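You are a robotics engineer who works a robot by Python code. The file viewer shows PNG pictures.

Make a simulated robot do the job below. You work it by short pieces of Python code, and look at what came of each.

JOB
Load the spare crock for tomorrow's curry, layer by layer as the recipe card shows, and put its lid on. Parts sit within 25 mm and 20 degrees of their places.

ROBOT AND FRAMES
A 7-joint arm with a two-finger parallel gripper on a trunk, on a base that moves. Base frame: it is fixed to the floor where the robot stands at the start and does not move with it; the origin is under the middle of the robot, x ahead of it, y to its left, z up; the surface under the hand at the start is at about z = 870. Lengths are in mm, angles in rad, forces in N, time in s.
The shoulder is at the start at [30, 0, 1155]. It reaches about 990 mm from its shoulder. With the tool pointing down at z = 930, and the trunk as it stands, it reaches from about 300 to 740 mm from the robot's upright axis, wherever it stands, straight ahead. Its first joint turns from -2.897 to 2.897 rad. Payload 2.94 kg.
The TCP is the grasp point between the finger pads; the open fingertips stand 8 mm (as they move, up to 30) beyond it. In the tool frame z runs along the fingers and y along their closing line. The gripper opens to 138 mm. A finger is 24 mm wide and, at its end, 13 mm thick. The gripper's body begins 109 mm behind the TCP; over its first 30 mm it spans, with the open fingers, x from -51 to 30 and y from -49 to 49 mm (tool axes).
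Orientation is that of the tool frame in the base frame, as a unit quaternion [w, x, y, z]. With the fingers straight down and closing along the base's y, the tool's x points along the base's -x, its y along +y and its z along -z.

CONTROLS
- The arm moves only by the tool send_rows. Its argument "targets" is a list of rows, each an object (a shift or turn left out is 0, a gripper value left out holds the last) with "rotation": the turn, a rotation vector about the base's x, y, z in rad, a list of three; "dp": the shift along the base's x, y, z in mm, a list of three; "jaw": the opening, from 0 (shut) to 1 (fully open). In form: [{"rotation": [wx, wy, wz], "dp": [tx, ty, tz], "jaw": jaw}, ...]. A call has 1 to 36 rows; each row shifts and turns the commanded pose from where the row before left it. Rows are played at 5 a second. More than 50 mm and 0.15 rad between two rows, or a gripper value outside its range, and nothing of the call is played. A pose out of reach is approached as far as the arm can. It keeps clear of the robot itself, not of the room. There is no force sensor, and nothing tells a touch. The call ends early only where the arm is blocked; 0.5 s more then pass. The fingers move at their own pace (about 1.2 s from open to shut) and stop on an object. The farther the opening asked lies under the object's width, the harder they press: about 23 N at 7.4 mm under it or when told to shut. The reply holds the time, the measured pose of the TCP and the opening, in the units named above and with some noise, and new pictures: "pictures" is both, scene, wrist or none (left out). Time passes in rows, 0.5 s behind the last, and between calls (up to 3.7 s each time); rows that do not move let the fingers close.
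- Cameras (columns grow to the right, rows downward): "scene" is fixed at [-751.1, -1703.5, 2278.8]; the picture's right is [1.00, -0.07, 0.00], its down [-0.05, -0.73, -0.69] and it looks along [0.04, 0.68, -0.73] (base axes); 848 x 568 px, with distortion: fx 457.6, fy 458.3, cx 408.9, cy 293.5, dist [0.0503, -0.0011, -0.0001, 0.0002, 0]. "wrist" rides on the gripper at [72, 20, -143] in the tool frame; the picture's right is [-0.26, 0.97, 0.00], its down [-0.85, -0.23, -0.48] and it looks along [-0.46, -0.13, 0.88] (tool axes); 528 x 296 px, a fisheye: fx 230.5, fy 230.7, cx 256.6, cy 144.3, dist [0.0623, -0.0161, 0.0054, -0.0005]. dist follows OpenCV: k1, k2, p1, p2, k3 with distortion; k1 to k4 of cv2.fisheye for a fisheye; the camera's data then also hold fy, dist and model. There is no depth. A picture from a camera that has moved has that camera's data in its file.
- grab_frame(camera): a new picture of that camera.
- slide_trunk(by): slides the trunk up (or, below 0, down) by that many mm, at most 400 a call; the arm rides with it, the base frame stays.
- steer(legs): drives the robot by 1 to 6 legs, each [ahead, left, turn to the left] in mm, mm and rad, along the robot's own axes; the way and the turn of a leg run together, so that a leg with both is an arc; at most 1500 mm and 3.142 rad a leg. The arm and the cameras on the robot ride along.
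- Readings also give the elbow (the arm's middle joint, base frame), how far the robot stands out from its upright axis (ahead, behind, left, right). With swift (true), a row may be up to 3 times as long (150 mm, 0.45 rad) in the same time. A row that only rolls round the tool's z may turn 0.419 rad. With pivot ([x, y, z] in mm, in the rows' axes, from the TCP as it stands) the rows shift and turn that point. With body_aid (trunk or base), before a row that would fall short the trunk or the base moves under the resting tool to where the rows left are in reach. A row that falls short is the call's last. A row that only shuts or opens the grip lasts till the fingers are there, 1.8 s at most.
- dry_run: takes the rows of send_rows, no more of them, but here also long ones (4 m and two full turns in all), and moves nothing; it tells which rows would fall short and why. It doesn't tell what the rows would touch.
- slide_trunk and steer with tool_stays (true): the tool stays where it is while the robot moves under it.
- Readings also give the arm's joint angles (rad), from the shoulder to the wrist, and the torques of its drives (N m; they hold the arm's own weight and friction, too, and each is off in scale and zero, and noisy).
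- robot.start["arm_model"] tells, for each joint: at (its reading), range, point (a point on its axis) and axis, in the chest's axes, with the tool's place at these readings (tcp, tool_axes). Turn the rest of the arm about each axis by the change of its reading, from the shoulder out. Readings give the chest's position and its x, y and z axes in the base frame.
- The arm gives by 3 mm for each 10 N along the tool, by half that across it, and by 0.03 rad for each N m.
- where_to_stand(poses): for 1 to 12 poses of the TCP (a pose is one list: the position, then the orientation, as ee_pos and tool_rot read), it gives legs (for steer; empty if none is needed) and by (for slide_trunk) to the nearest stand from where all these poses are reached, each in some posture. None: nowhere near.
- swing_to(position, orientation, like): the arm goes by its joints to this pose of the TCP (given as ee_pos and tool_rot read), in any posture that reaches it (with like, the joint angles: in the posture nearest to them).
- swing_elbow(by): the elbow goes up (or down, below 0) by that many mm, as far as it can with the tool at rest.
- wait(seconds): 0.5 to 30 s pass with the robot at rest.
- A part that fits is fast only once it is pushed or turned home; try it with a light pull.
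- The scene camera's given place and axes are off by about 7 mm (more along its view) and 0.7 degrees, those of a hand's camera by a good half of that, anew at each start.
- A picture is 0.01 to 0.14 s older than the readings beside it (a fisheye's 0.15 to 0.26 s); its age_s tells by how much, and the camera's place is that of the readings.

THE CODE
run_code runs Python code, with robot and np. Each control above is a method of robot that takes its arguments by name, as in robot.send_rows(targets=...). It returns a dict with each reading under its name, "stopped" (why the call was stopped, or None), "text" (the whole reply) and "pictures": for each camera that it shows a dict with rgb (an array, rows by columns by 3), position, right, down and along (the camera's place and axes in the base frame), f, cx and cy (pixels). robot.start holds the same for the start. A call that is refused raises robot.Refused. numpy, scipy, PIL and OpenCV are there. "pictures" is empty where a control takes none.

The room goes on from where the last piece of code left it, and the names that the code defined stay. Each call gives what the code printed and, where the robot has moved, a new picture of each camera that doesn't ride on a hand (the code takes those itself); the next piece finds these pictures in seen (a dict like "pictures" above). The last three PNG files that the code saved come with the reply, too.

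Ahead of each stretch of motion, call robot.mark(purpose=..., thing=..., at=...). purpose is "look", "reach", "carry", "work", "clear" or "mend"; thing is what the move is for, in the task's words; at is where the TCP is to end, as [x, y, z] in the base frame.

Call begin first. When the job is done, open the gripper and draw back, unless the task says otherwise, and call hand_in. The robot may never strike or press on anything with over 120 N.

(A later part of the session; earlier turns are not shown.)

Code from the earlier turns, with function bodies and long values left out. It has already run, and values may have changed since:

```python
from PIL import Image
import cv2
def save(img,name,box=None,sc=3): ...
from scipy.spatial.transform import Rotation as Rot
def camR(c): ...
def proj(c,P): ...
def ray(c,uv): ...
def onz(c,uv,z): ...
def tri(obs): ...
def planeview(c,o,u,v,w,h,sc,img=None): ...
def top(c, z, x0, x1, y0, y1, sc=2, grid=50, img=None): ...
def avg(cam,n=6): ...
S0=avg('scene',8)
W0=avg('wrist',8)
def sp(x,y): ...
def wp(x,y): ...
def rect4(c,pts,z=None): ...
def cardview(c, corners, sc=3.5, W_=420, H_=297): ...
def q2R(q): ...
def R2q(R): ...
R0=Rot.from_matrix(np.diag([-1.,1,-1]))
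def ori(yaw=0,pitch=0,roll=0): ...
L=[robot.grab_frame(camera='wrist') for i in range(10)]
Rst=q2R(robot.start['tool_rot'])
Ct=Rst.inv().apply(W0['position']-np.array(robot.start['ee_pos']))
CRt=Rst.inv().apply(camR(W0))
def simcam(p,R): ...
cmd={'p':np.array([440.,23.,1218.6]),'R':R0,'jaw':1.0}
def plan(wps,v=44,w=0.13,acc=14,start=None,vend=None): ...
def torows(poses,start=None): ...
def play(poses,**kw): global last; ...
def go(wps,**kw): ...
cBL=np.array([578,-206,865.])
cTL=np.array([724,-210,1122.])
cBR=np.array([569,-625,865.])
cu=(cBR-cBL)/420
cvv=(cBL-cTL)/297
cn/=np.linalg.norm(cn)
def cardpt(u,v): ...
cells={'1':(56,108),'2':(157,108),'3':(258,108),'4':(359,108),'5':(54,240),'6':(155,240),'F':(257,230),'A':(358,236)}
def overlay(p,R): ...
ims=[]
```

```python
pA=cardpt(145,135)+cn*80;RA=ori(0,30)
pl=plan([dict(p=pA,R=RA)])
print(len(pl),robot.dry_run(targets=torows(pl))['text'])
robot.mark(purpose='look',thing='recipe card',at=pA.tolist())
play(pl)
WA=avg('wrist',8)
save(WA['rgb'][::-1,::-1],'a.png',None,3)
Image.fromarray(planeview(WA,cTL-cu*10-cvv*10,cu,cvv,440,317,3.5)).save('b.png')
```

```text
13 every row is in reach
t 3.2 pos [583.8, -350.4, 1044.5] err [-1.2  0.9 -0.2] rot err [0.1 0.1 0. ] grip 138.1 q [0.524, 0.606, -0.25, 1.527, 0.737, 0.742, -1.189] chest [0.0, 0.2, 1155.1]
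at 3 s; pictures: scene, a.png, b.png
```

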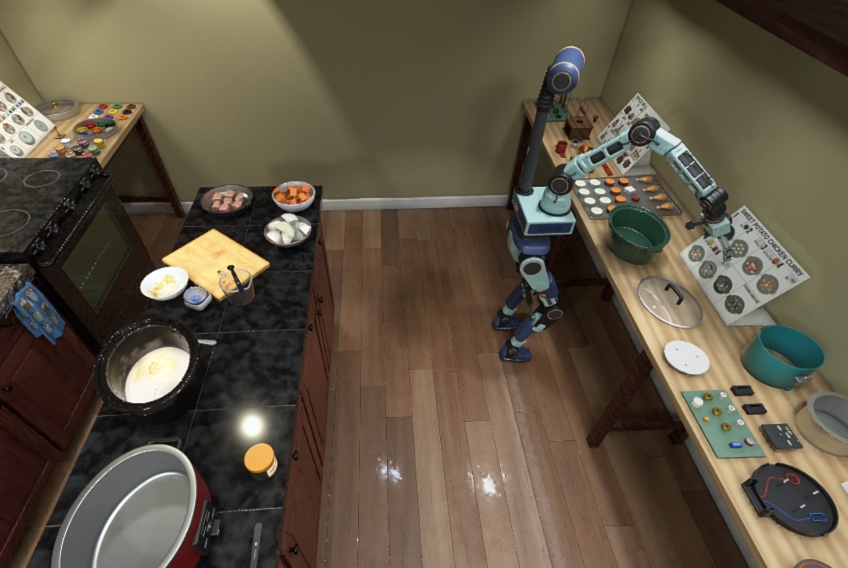

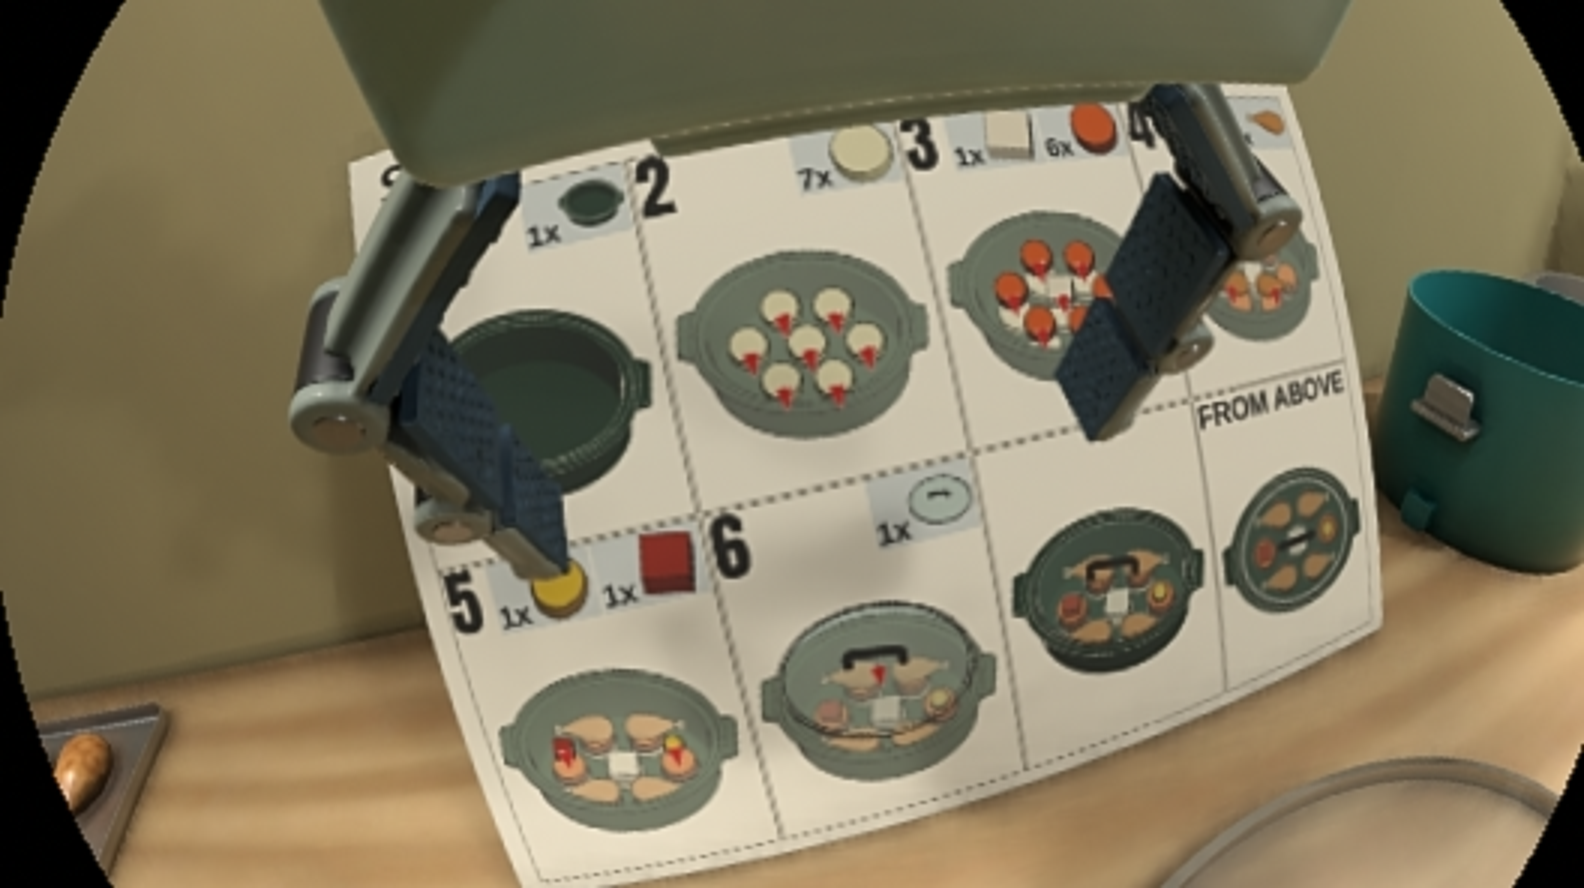

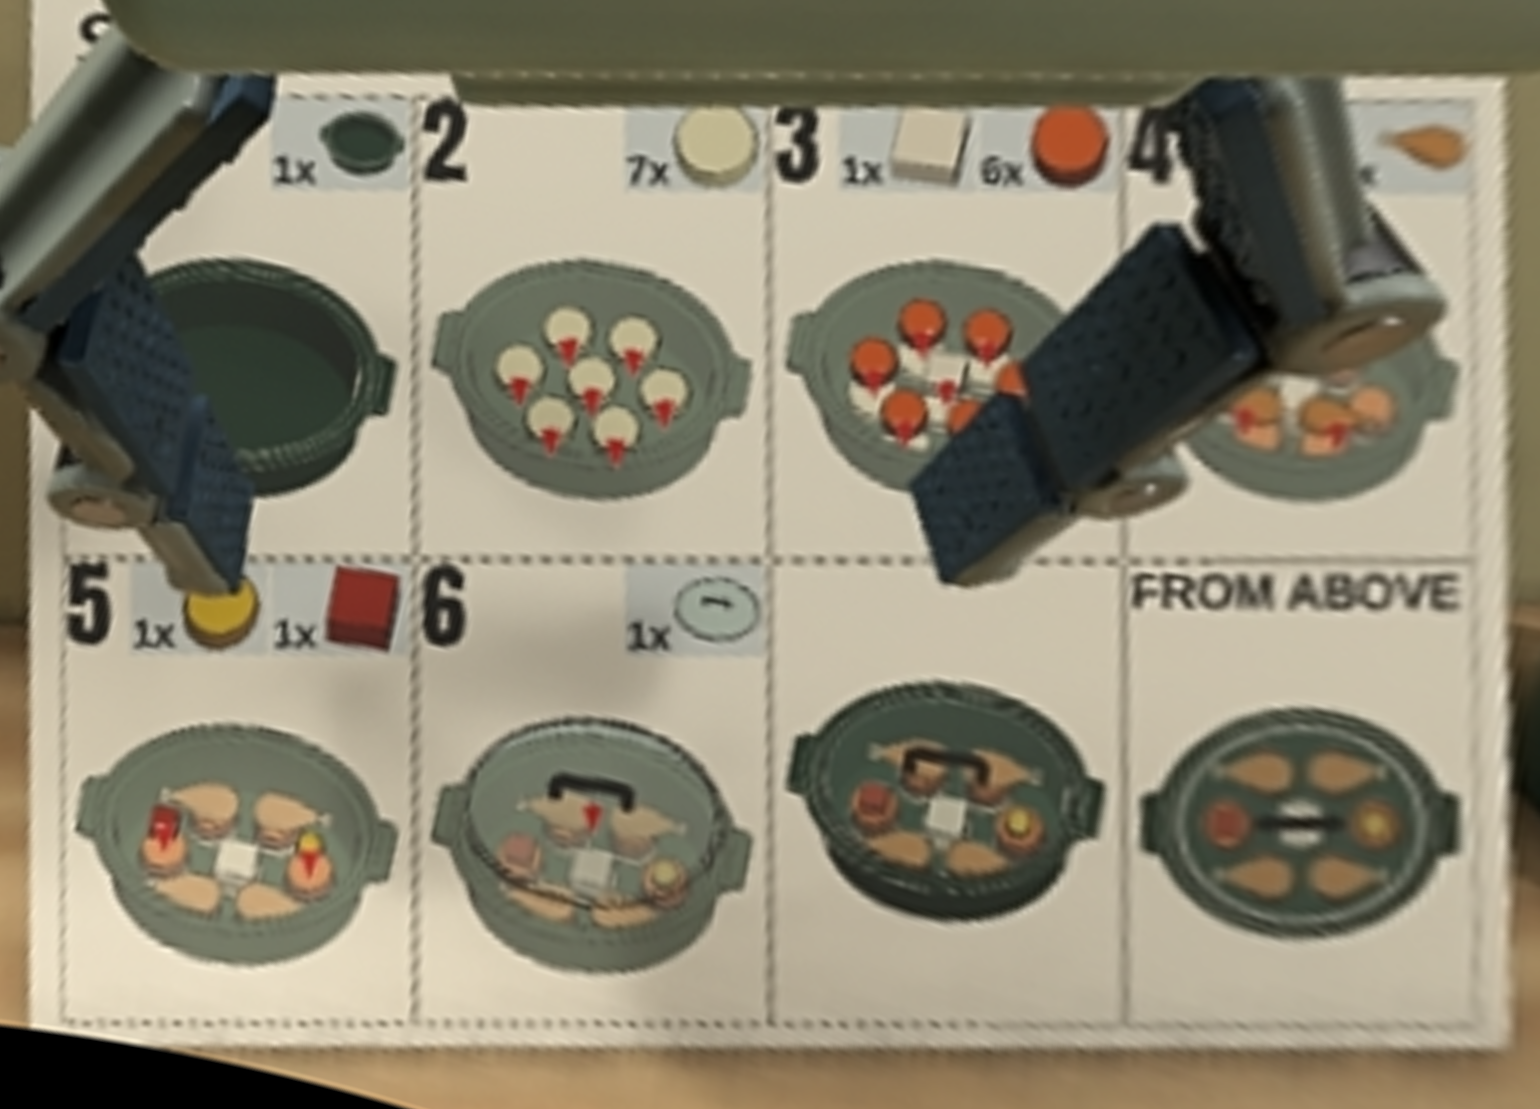

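```python
def cell(c,u,v,sc=8,w=96,h=80): return planeview(c,cardpt(u-w/2,v-h/2),cu,cvv,w,h,sc)
Image.fromarray(np.vstack([np.hstack([cell(WA,159,98),cell(WA,260,98)]),np.hstack([cell(WA,58,231),cell(WA,260,219)])])).save('a.png')
Image.fromarray(cell(WA,361.5,225.5,14)).save('b.png')
```

```text
at 3 s; pictures: a.png, b.png
```

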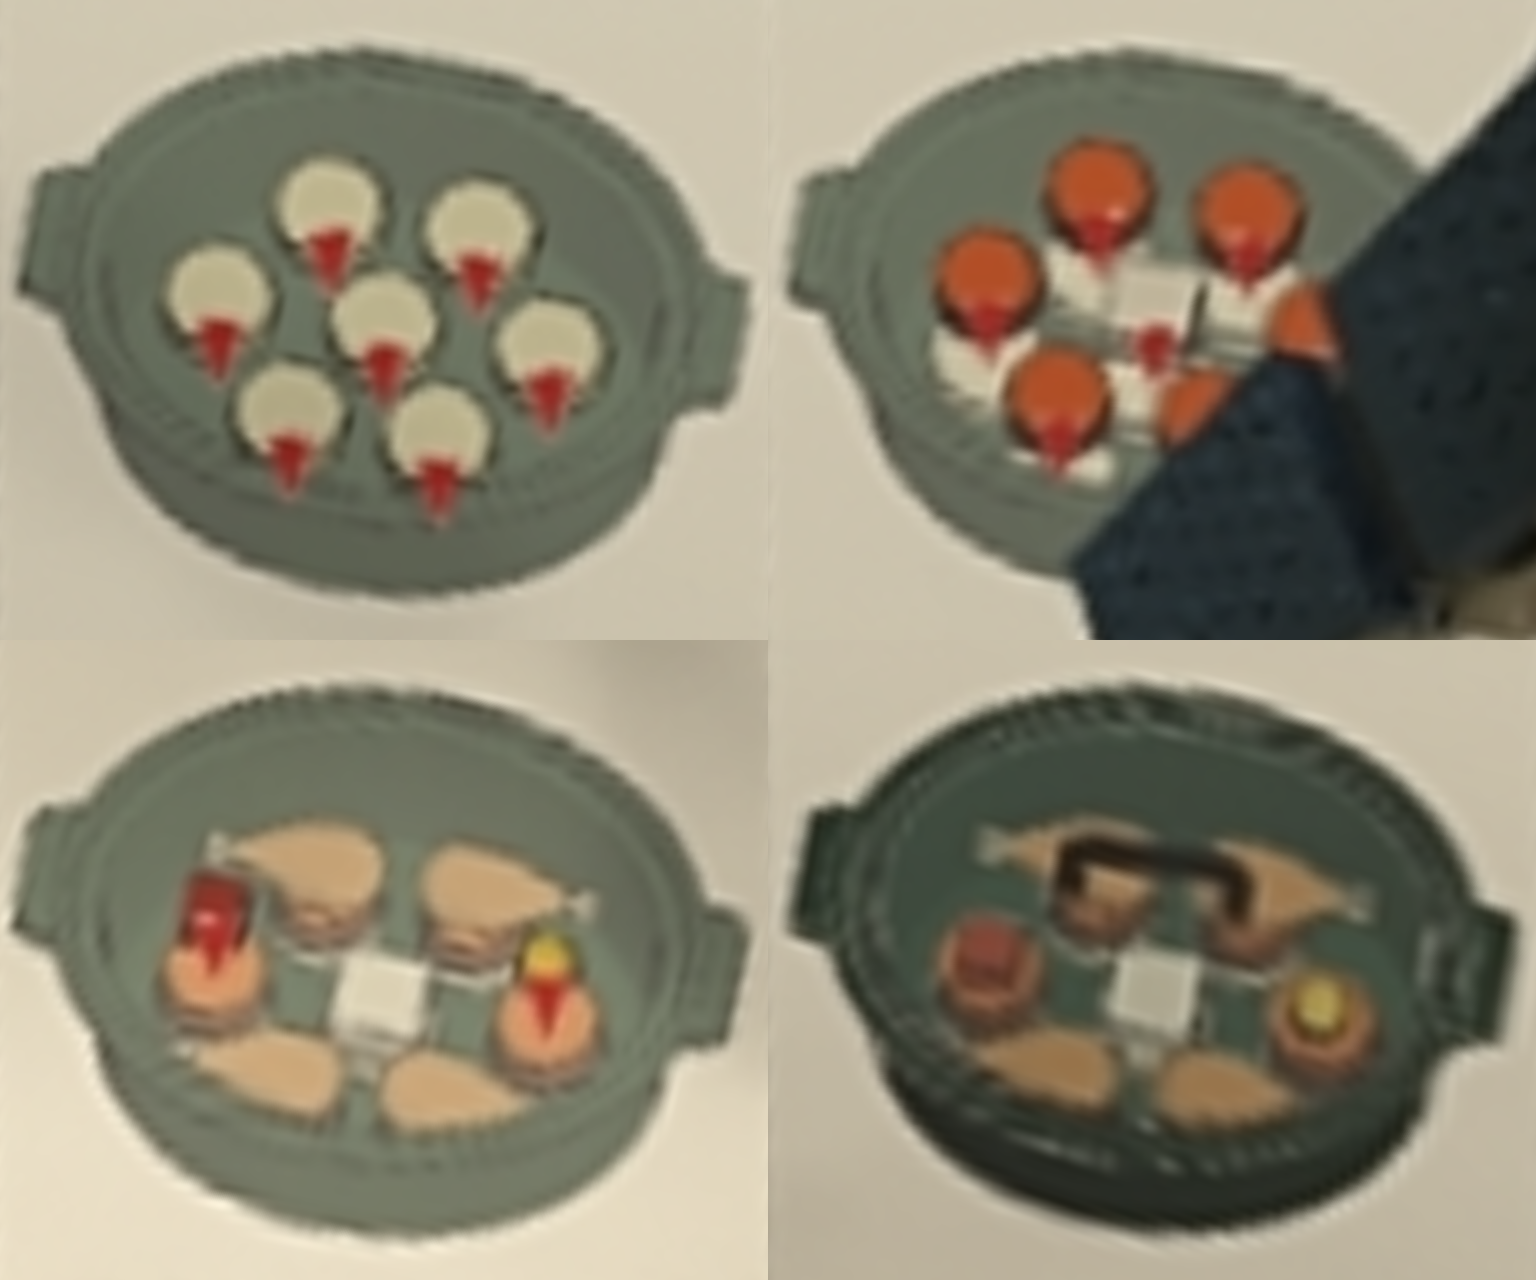

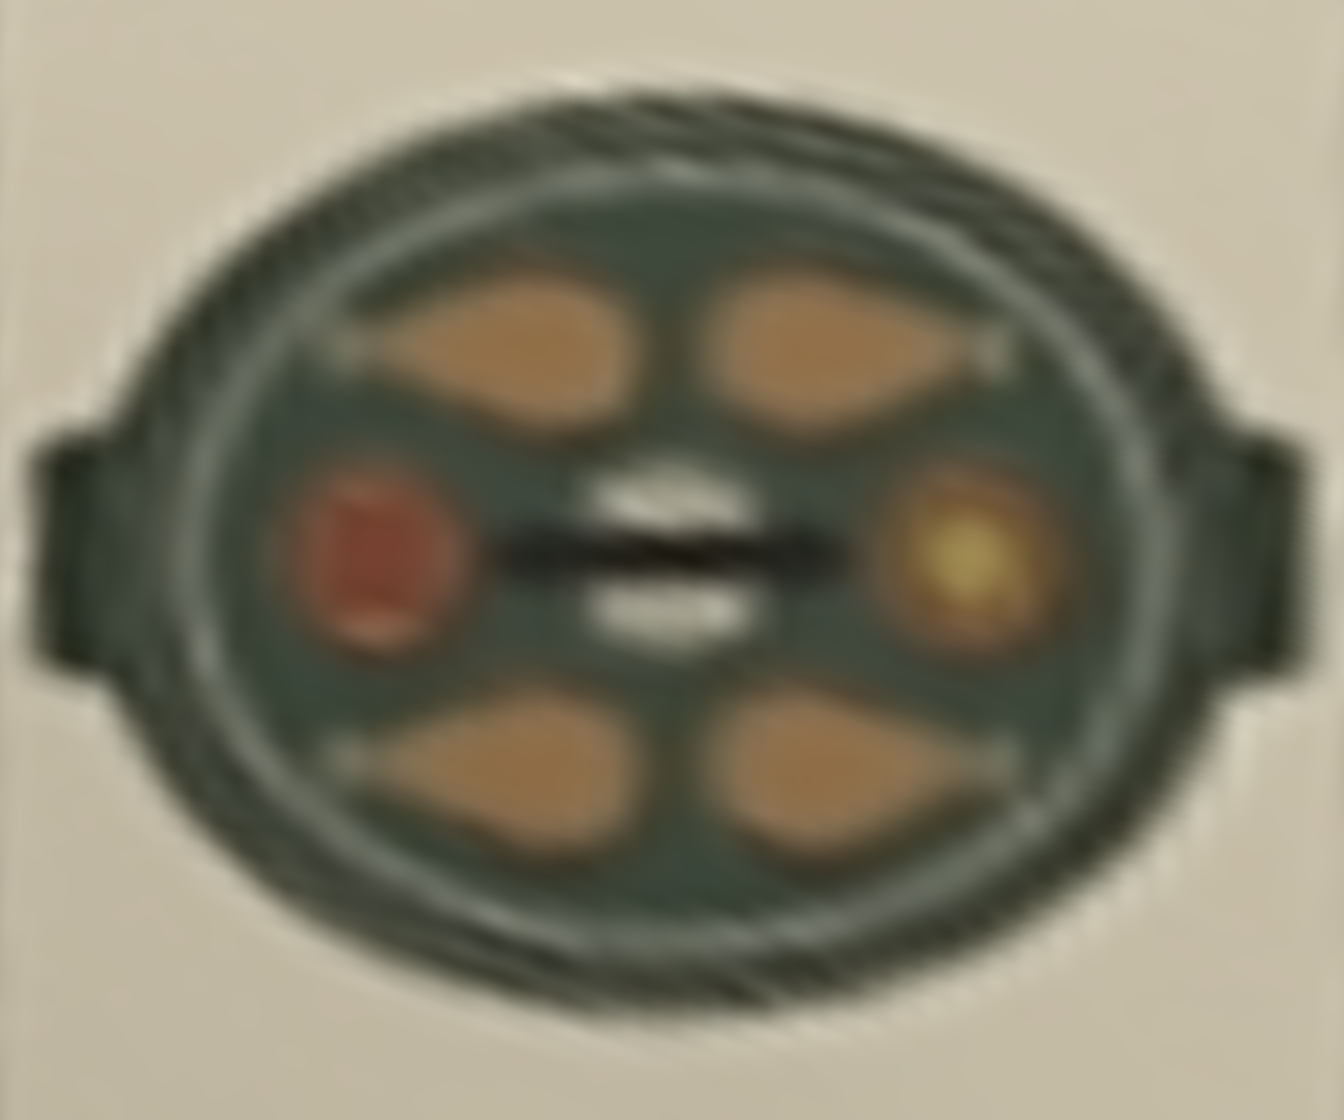

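```python
Ct=np.array([72.,20,-143]);
toolcam=dict(W0);toolcam['position']=Ct.copy();toolcam['right'],toolcam['down'],toolcam['along']=CRt
save(W0['rgb'],'a.png',(80,130,200,280),8)
save(W0['rgb'],'b.png',(325,90,445,250),8)
save(S0['rgb'],'c.png',(595,195,680,275),14)
def onx(c,uv,x):
    d=ray(c,np.array(uv,float));return c['position']+d*(x-c['position'][0])/d[0]
for n,p in [('Lj1',(385,537)),('Lj2',(312,657)),('Rj1',(1130,355)),('Rj2',(1245,458))]:
    print(n,[np.round(onx(toolcam,wp(*p),x),1) for x in (12,15,19)])
for sy in (-1,1):
    for x in (12,-12): print(sy,x,proj(toolcam,[x,69*sy,8]), proj(toolcam,[x,82*sy,8]))
```

```text
Lj1 [array([ 12. , -83.7, -32.8]), array([ 15. , -78.6, -38.3]), array([ 19. , -71.6, -45.7])]
Lj2 [array([ 12. , -80.7, -70.3]), array([ 15. , -75.7, -73.9]), array([ 19. , -68.9, -78.8])]
Rj1 [array([ 12. ,  73.9, -30.1]), array([ 15. ,  71.2, -35.7]), array([ 19. ,  67.6, -43.3])]
Rj2 [array([ 12. ,  74.2, -68.9]), array([ 15. ,  71.5, -72.6]), array([ 19. ,  67.9, -77.5])]
-1 12 [166.20214639 144.06845055] [152.57837077 147.82159487]
-1 -12 [178.58485832 168.99131467] [165.30058256 172.0136445 ]
1 12 [345.83458939  99.22812934] [362.55160137  95.49189317]
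1 -12 [348.81141555 129.11279973] [364.59112383 125.30684294]
at 3 s; pictures: a.png, b.png, c.png
```

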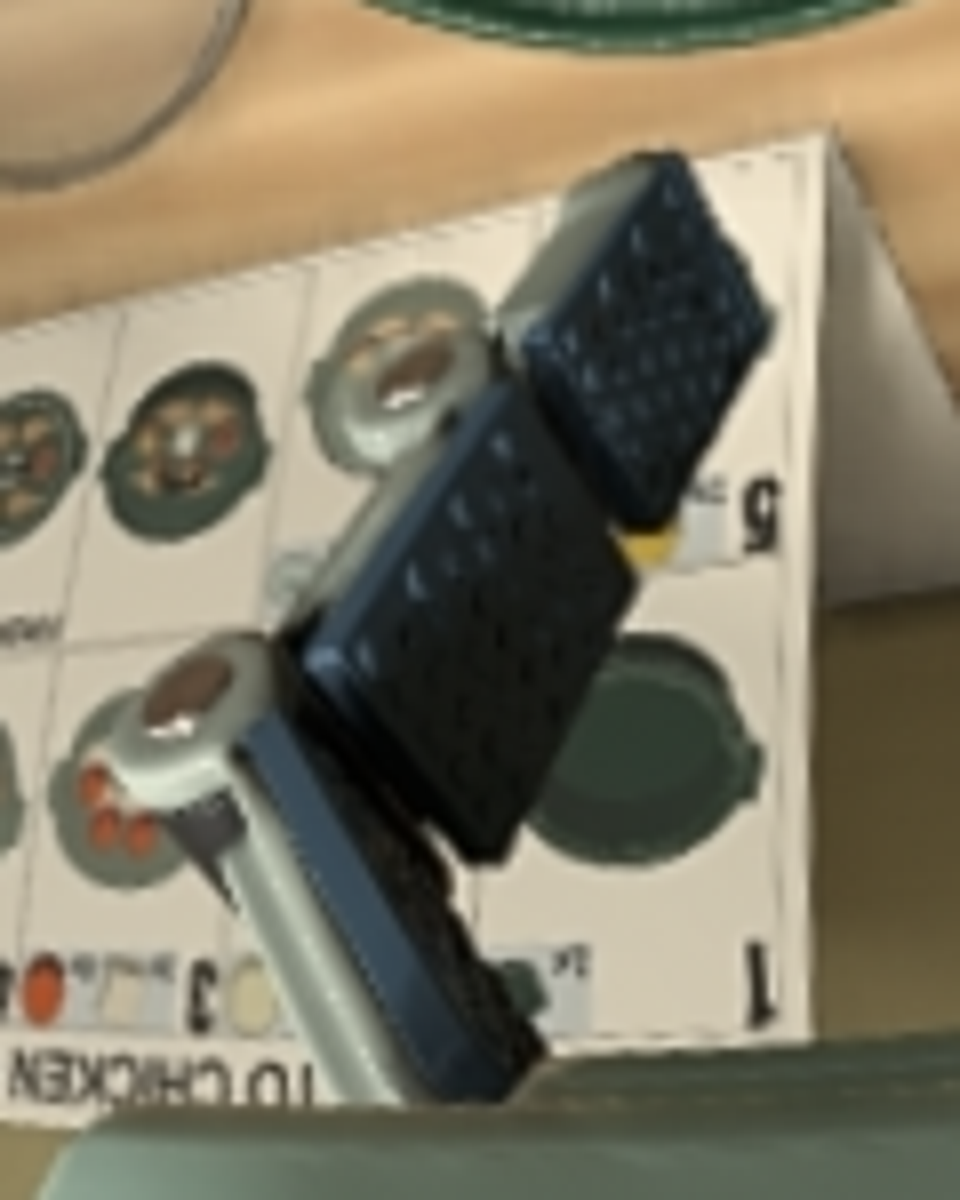

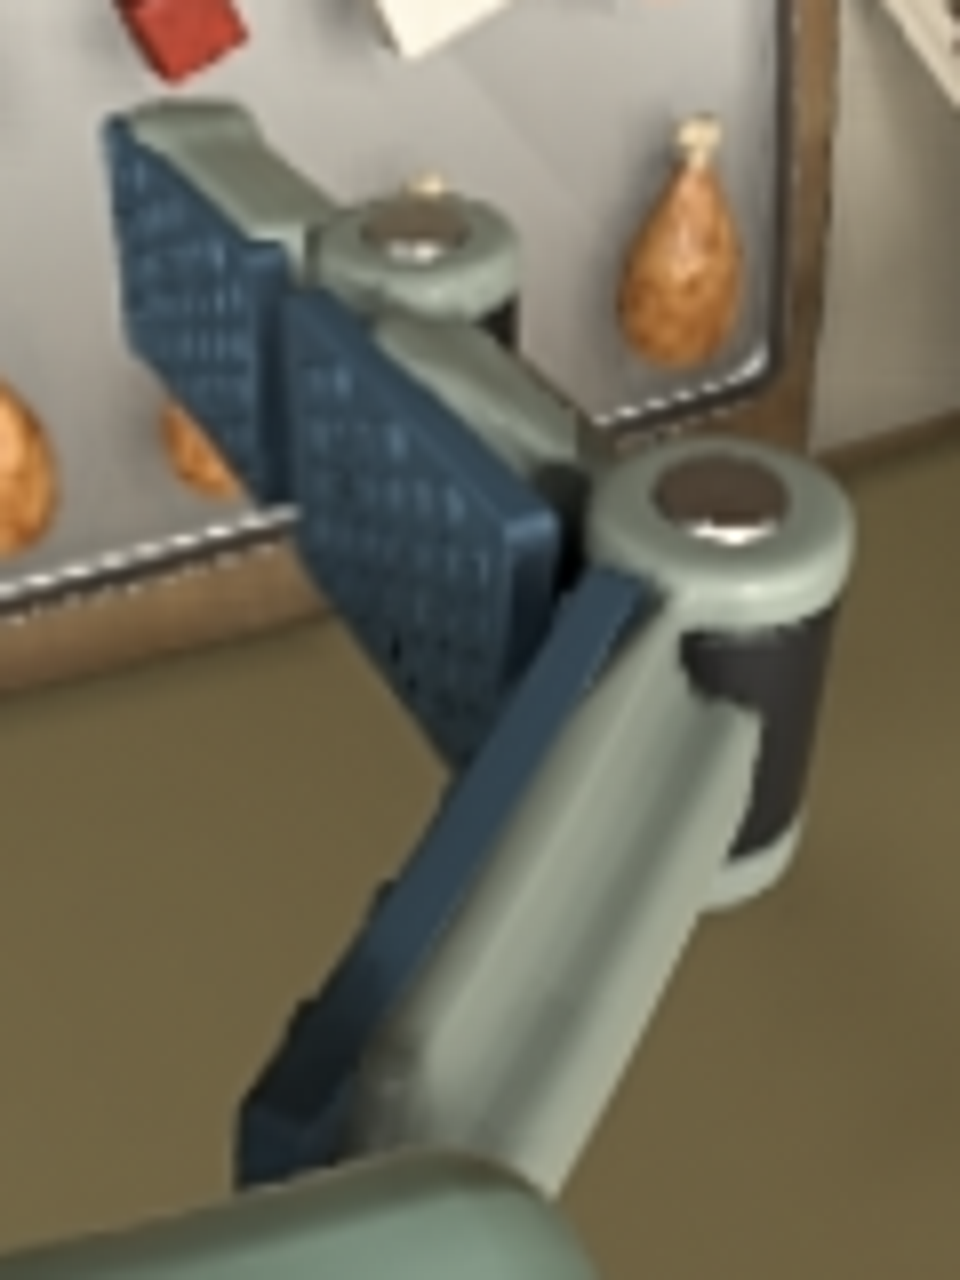

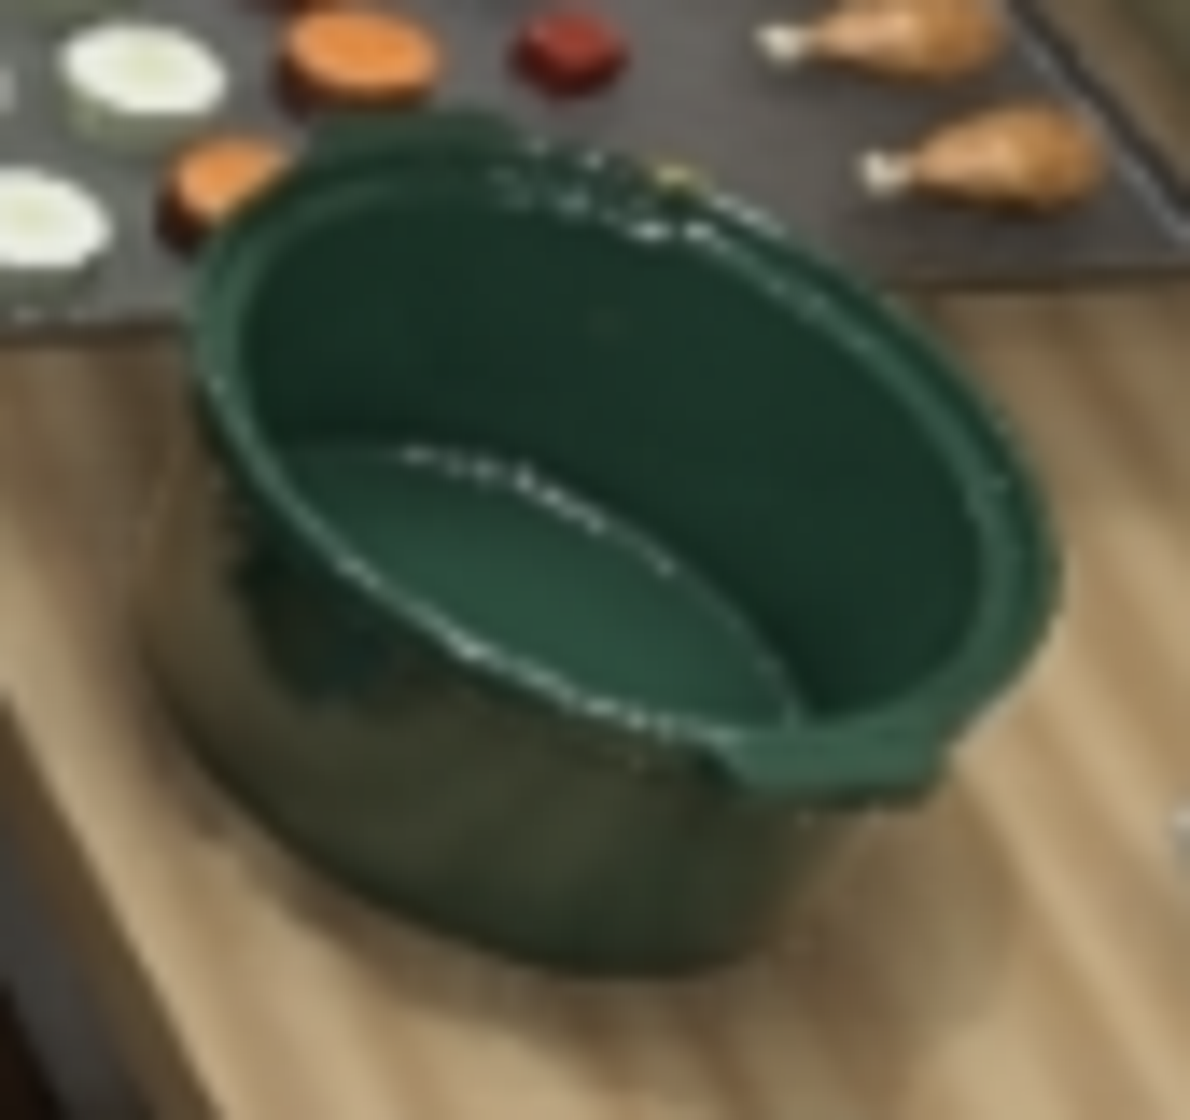

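```python
def J(mm): return mm/138.
ph=np.array([312,128,1040.])
pl=plan([dict(p=[470,-200,1095],R=ori(0,12),r=100,jaw=J(90)),dict(p=[330,70,1085],R=ori(0,0),r=80,jaw=J(68)),dict(p=ph)])
print(len(pl),robot.dry_run(targets=torows(pl))['text'])
robot.mark(purpose='reach',thing='onion slice',at=[305,120,895])
play(pl)
W1=avg('wrist',6)
save(W1['rgb'],'a.png',None,3)
Image.fromarray(top(W1,882,230,750,-320,420,2)).save('b.png')
```

```text
16 every row is in reach
t 7.2 pos [312.0, 128.1, 1039.7] err [ 0.   0.1 -0.3] rot err [-0.1  0.  -0.1] grip 68.9 q [-0.513, -0.031, -0.087, 2.318, -0.005, 0.857, 0.433] chest [0.0, 0.2, 1155.0]
at 7 s; pictures: scene, a.png, b.png
```

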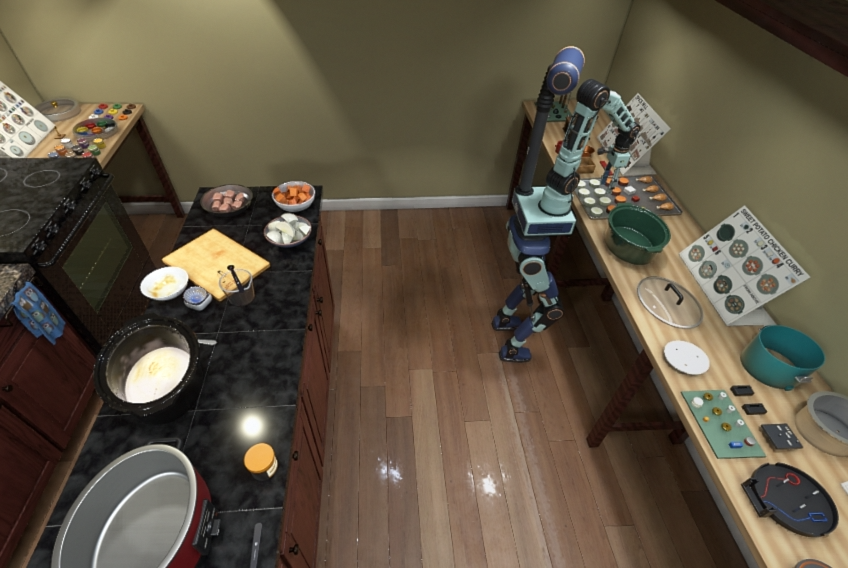

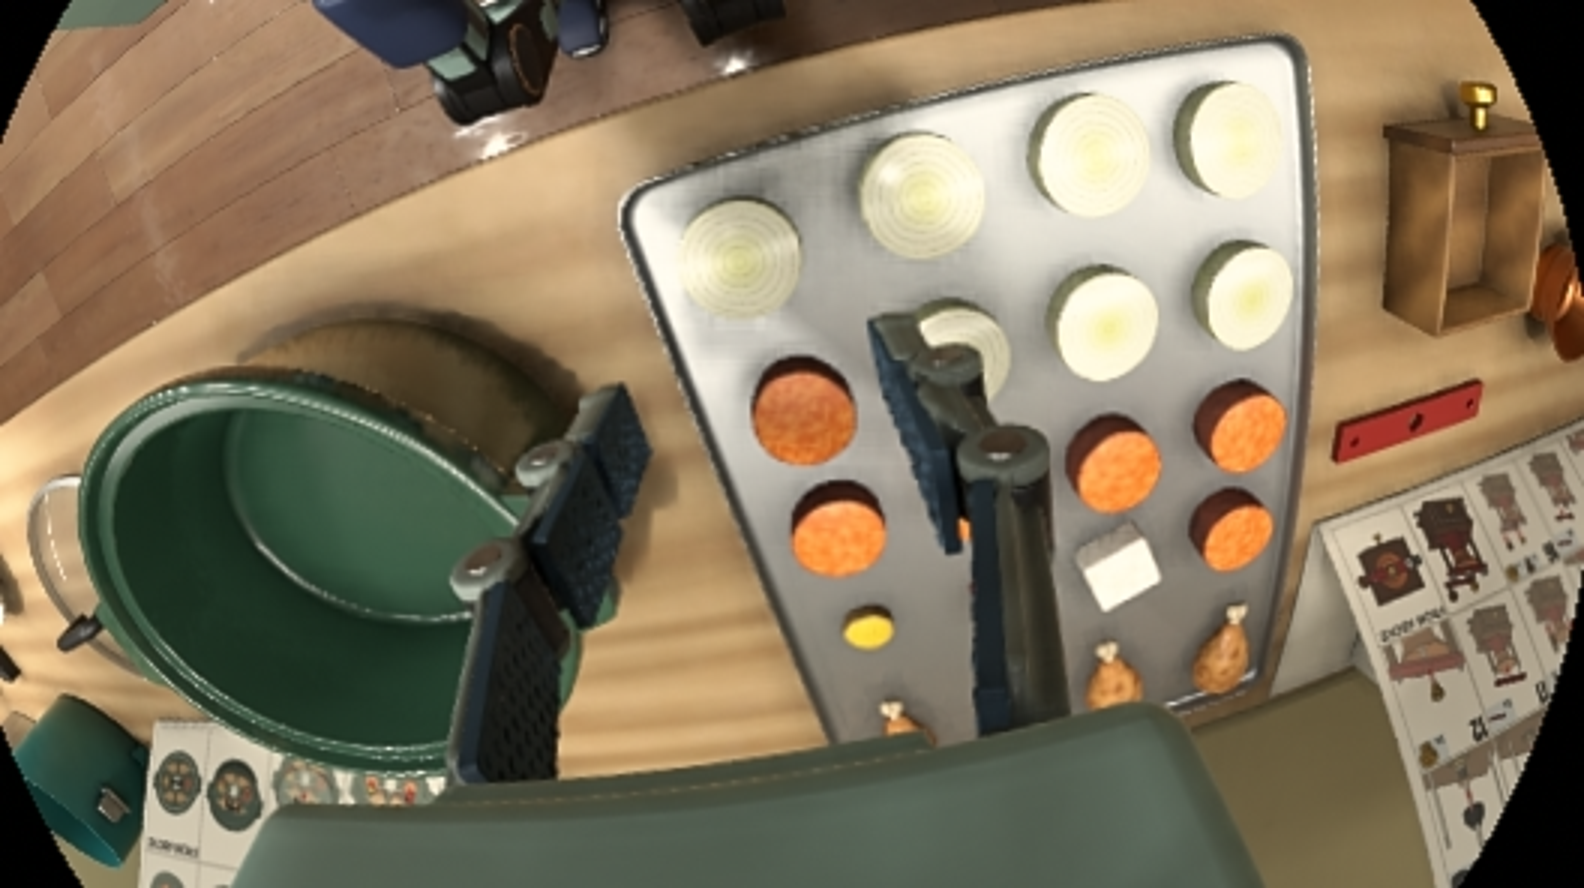

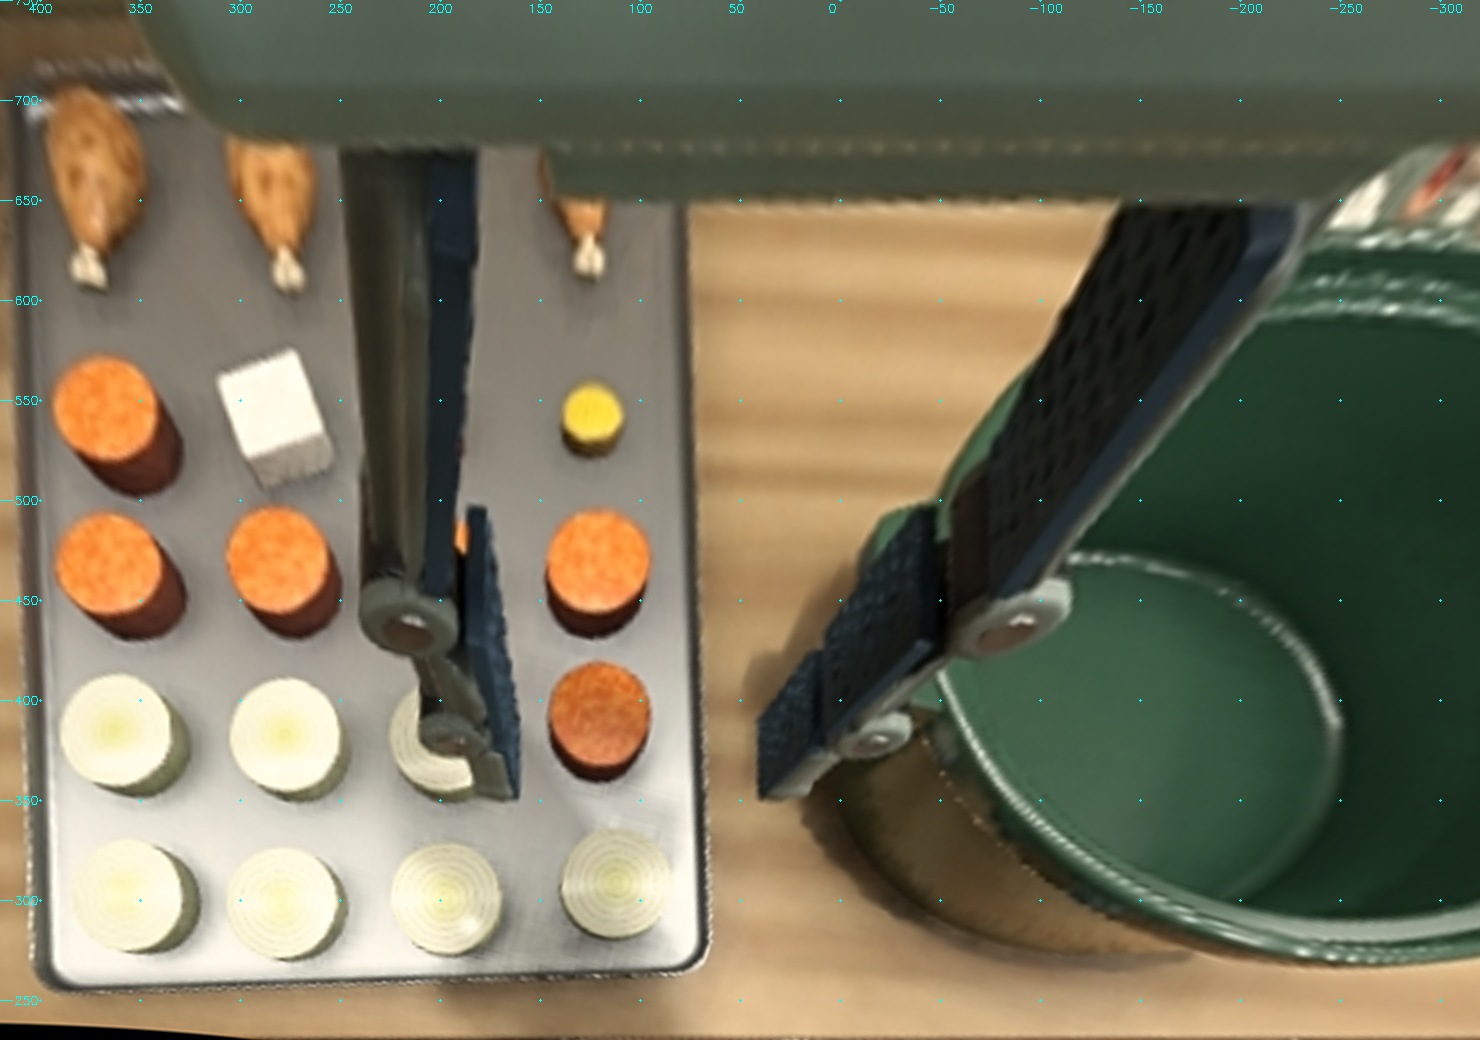

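```python
from scipy.optimize import least_squares
from scipy import ndimage as ndi
def local(c,xy,z,h=45,sc=4):
    return planeview(c,[xy[0]+h,xy[1]+h,z],[0,-1,0],[-1,0,0],2*h,2*h,sc)
def loc2w(px,xy,z,h=45,sc=4): return np.array([xy[0]+h-px[1]/sc,xy[1]+h-px[0]/sc,z])
def fitcirc(c,xy,z,r0,feat,h=45,sc=4,dr=6,show=None,arc=None):
    im=local(c,xy,z,h,sc);F=ndi.gaussian_filter(feat(im.astype(float)),1.5)
    cen=np.array([h*sc,h*sc],float);r=r0*sc
    for it in range(3):
        an=np.linspace(0,2*np.pi,72,endpoint=False);rs=np.arange(r-dr*sc/(1+it*.5),r+dr*sc/(1+it*.5),.5)
        X=cen[0]+np.cos(an)[:,None]*rs;Y=cen[1]+np.sin(an)[:,None]*rs
        pr=ndi.map_coordinates(F,[Y,X],order=1);g=-np.gradient(pr,axis=1);k=g.argmax(1)
        pts=np.c_[X[np.arange(72),k],Y[np.arange(72),k]]
        f=least_squares(lambda p:np.hypot(*(pts-p[:2]).T)-p[2],[*cen,r],loss='cauchy',f_scale=1.5)
        cen=f.x[:2];r=f.x[2]
    im=im.copy();cv2.circle(im,tuple(np.int32(cen*16).tolist()),int(r*16),(0,0,255),1,cv2.LINE_AA,4)
    if show is not None: show.append(im)
    return loc2w(cen,xy,z,h,sc),r/sc
fo=lambda I:I[...,0]-I[...,2]*0.9+0.3*I[...,1]
fon=lambda I:I[...,0]*0.5+I[...,1]*0.5+2.5*(I[...,0]-I[...,2])
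pot={'p0':(393,120),'p1':(470,121),'p2':(463,202),'p3':(469,281),'p4':(468,365),'p5':(546,366)}
oni={'o0':(308,112),'o1':(301,198),'o2':(300,280),'o3':(302,357),'o4':(382,198),'o5':(382,277),'o6':(384,362)}
OBS={};sh=[]
for nm,c in [('W0',W0),('W1',W1),('S0',S0)]:
    sh_=[]
    for k,xy in list(pot.items())+[('y',(544,124))]:
        p,r=fitcirc(c,xy,882,25 if k!='y' else 14.5,fo,show=sh_);print(nm,k,p.round(1),round(r,1));OBS[nm,k]=proj(c,p)
    sh.append(np.hstack([cv2.resize(i,(220,220)) for i in sh_]))
for nm,c in [('W0',W0),('W1',W1),('S0',S0)]:
    sh_=[]
    for k,xy in oni.items():
        p,r=fitcirc(c,xy,882,27,fon,show=sh_);print(nm,k,p.round(1),round(r,1));OBS[nm,k]=proj(c,p)
    sh.append(np.hstack([cv2.resize(i,(220,220)) for i in sh_]))
Image.fromarray(np.vstack(sh)).save('a.png')
save(W1['rgb'],'b.png',(140,90,360,270),7)
```

```text
W0 p0 [390.8 121.2 882. ] 23.7
W0 p1 [466.3 122.5 882. ] 24.1
W0 p2 [462.1 201.4 882. ] 24.3
W0 p3 [466.5 281.4 882. ] 24.2
W0 p4 [463.8 364.3 882. ] 24.0
W0 p5 [540.7 366.1 882. ] 24.3
W0 y [546.5 123.1 882. ] 12.6
W1 p0 [393.1 120.3 882. ] 24.5
W1 p1 [469.5 121.3 882. ] 25.3
W1 p2 [467.9 204.1 882. ] 23.8
W1 p3 [470.3 281.5 882. ] 25.3
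W1 p4 [468.  365.7 882. ] 25.2
W1 p5 [545.7 367.2 882. ] 25.6
W1 y [543.3 124.3 882. ] 13.8
S0 p0 [392.6 126.7 882. ] 26.6
S0 p1 [469.7 120.6 882. ] 19.2
S0 p2 [460.9 206.3 882. ] 24.9
S0 p3 [466.1 284.5 882. ] 23.1
S0 p4 [465.2 368.2 882. ] 24.3
S0 p5 [540.2 367.7 882. ] 23.0
S0 y [543.7 121.1 882. ] 9.1
W0 o0 [315.2 111.2 882. ] 20.0
W0 o1 [301. 198. 882.] 14.0
W0 o2 [300. 280. 882.] 14.0
W0 o3 [302. 357. 882.] 14.0
W0 o4 [381.7 198.5 882. ] 27.4
W0 o5 [381.2 278.5 882. ] 28.1
W0 o6 [383.9 362.3 882. ] 27.5
W1 o0 [308.8 112.  882. ] 27.3
W1 o1 [301.2 197.3 882. ] 27.6
W1 o2 [299.1 279.2 882. ] 27.6
W1 o3 [302.6 356.5 882. ] 27.7
W1 o4 [382.  198.4 882. ] 26.9
W1 o5 [382.7 277.4 882. ] 27.8
W1 o6 [384.8 362.3 882. ] 27.8
S0 o0 [307.1 116.9 882. ] 27.6
S0 o1 [300.8 202.2 882. ] 27.4
S0 o2 [299.4 284.4 882. ] 27.3
S0 o3 [302.8 357.2 882. ] 26.8
S0 o4 [379.5 202.  882. ] 27.6
S0 o5 [380.6 280.2 882. ] 27.3
S0 o6 [383.2 363.8 882. ] 27.6
at 7 s; pictures: a.png, b.png
```

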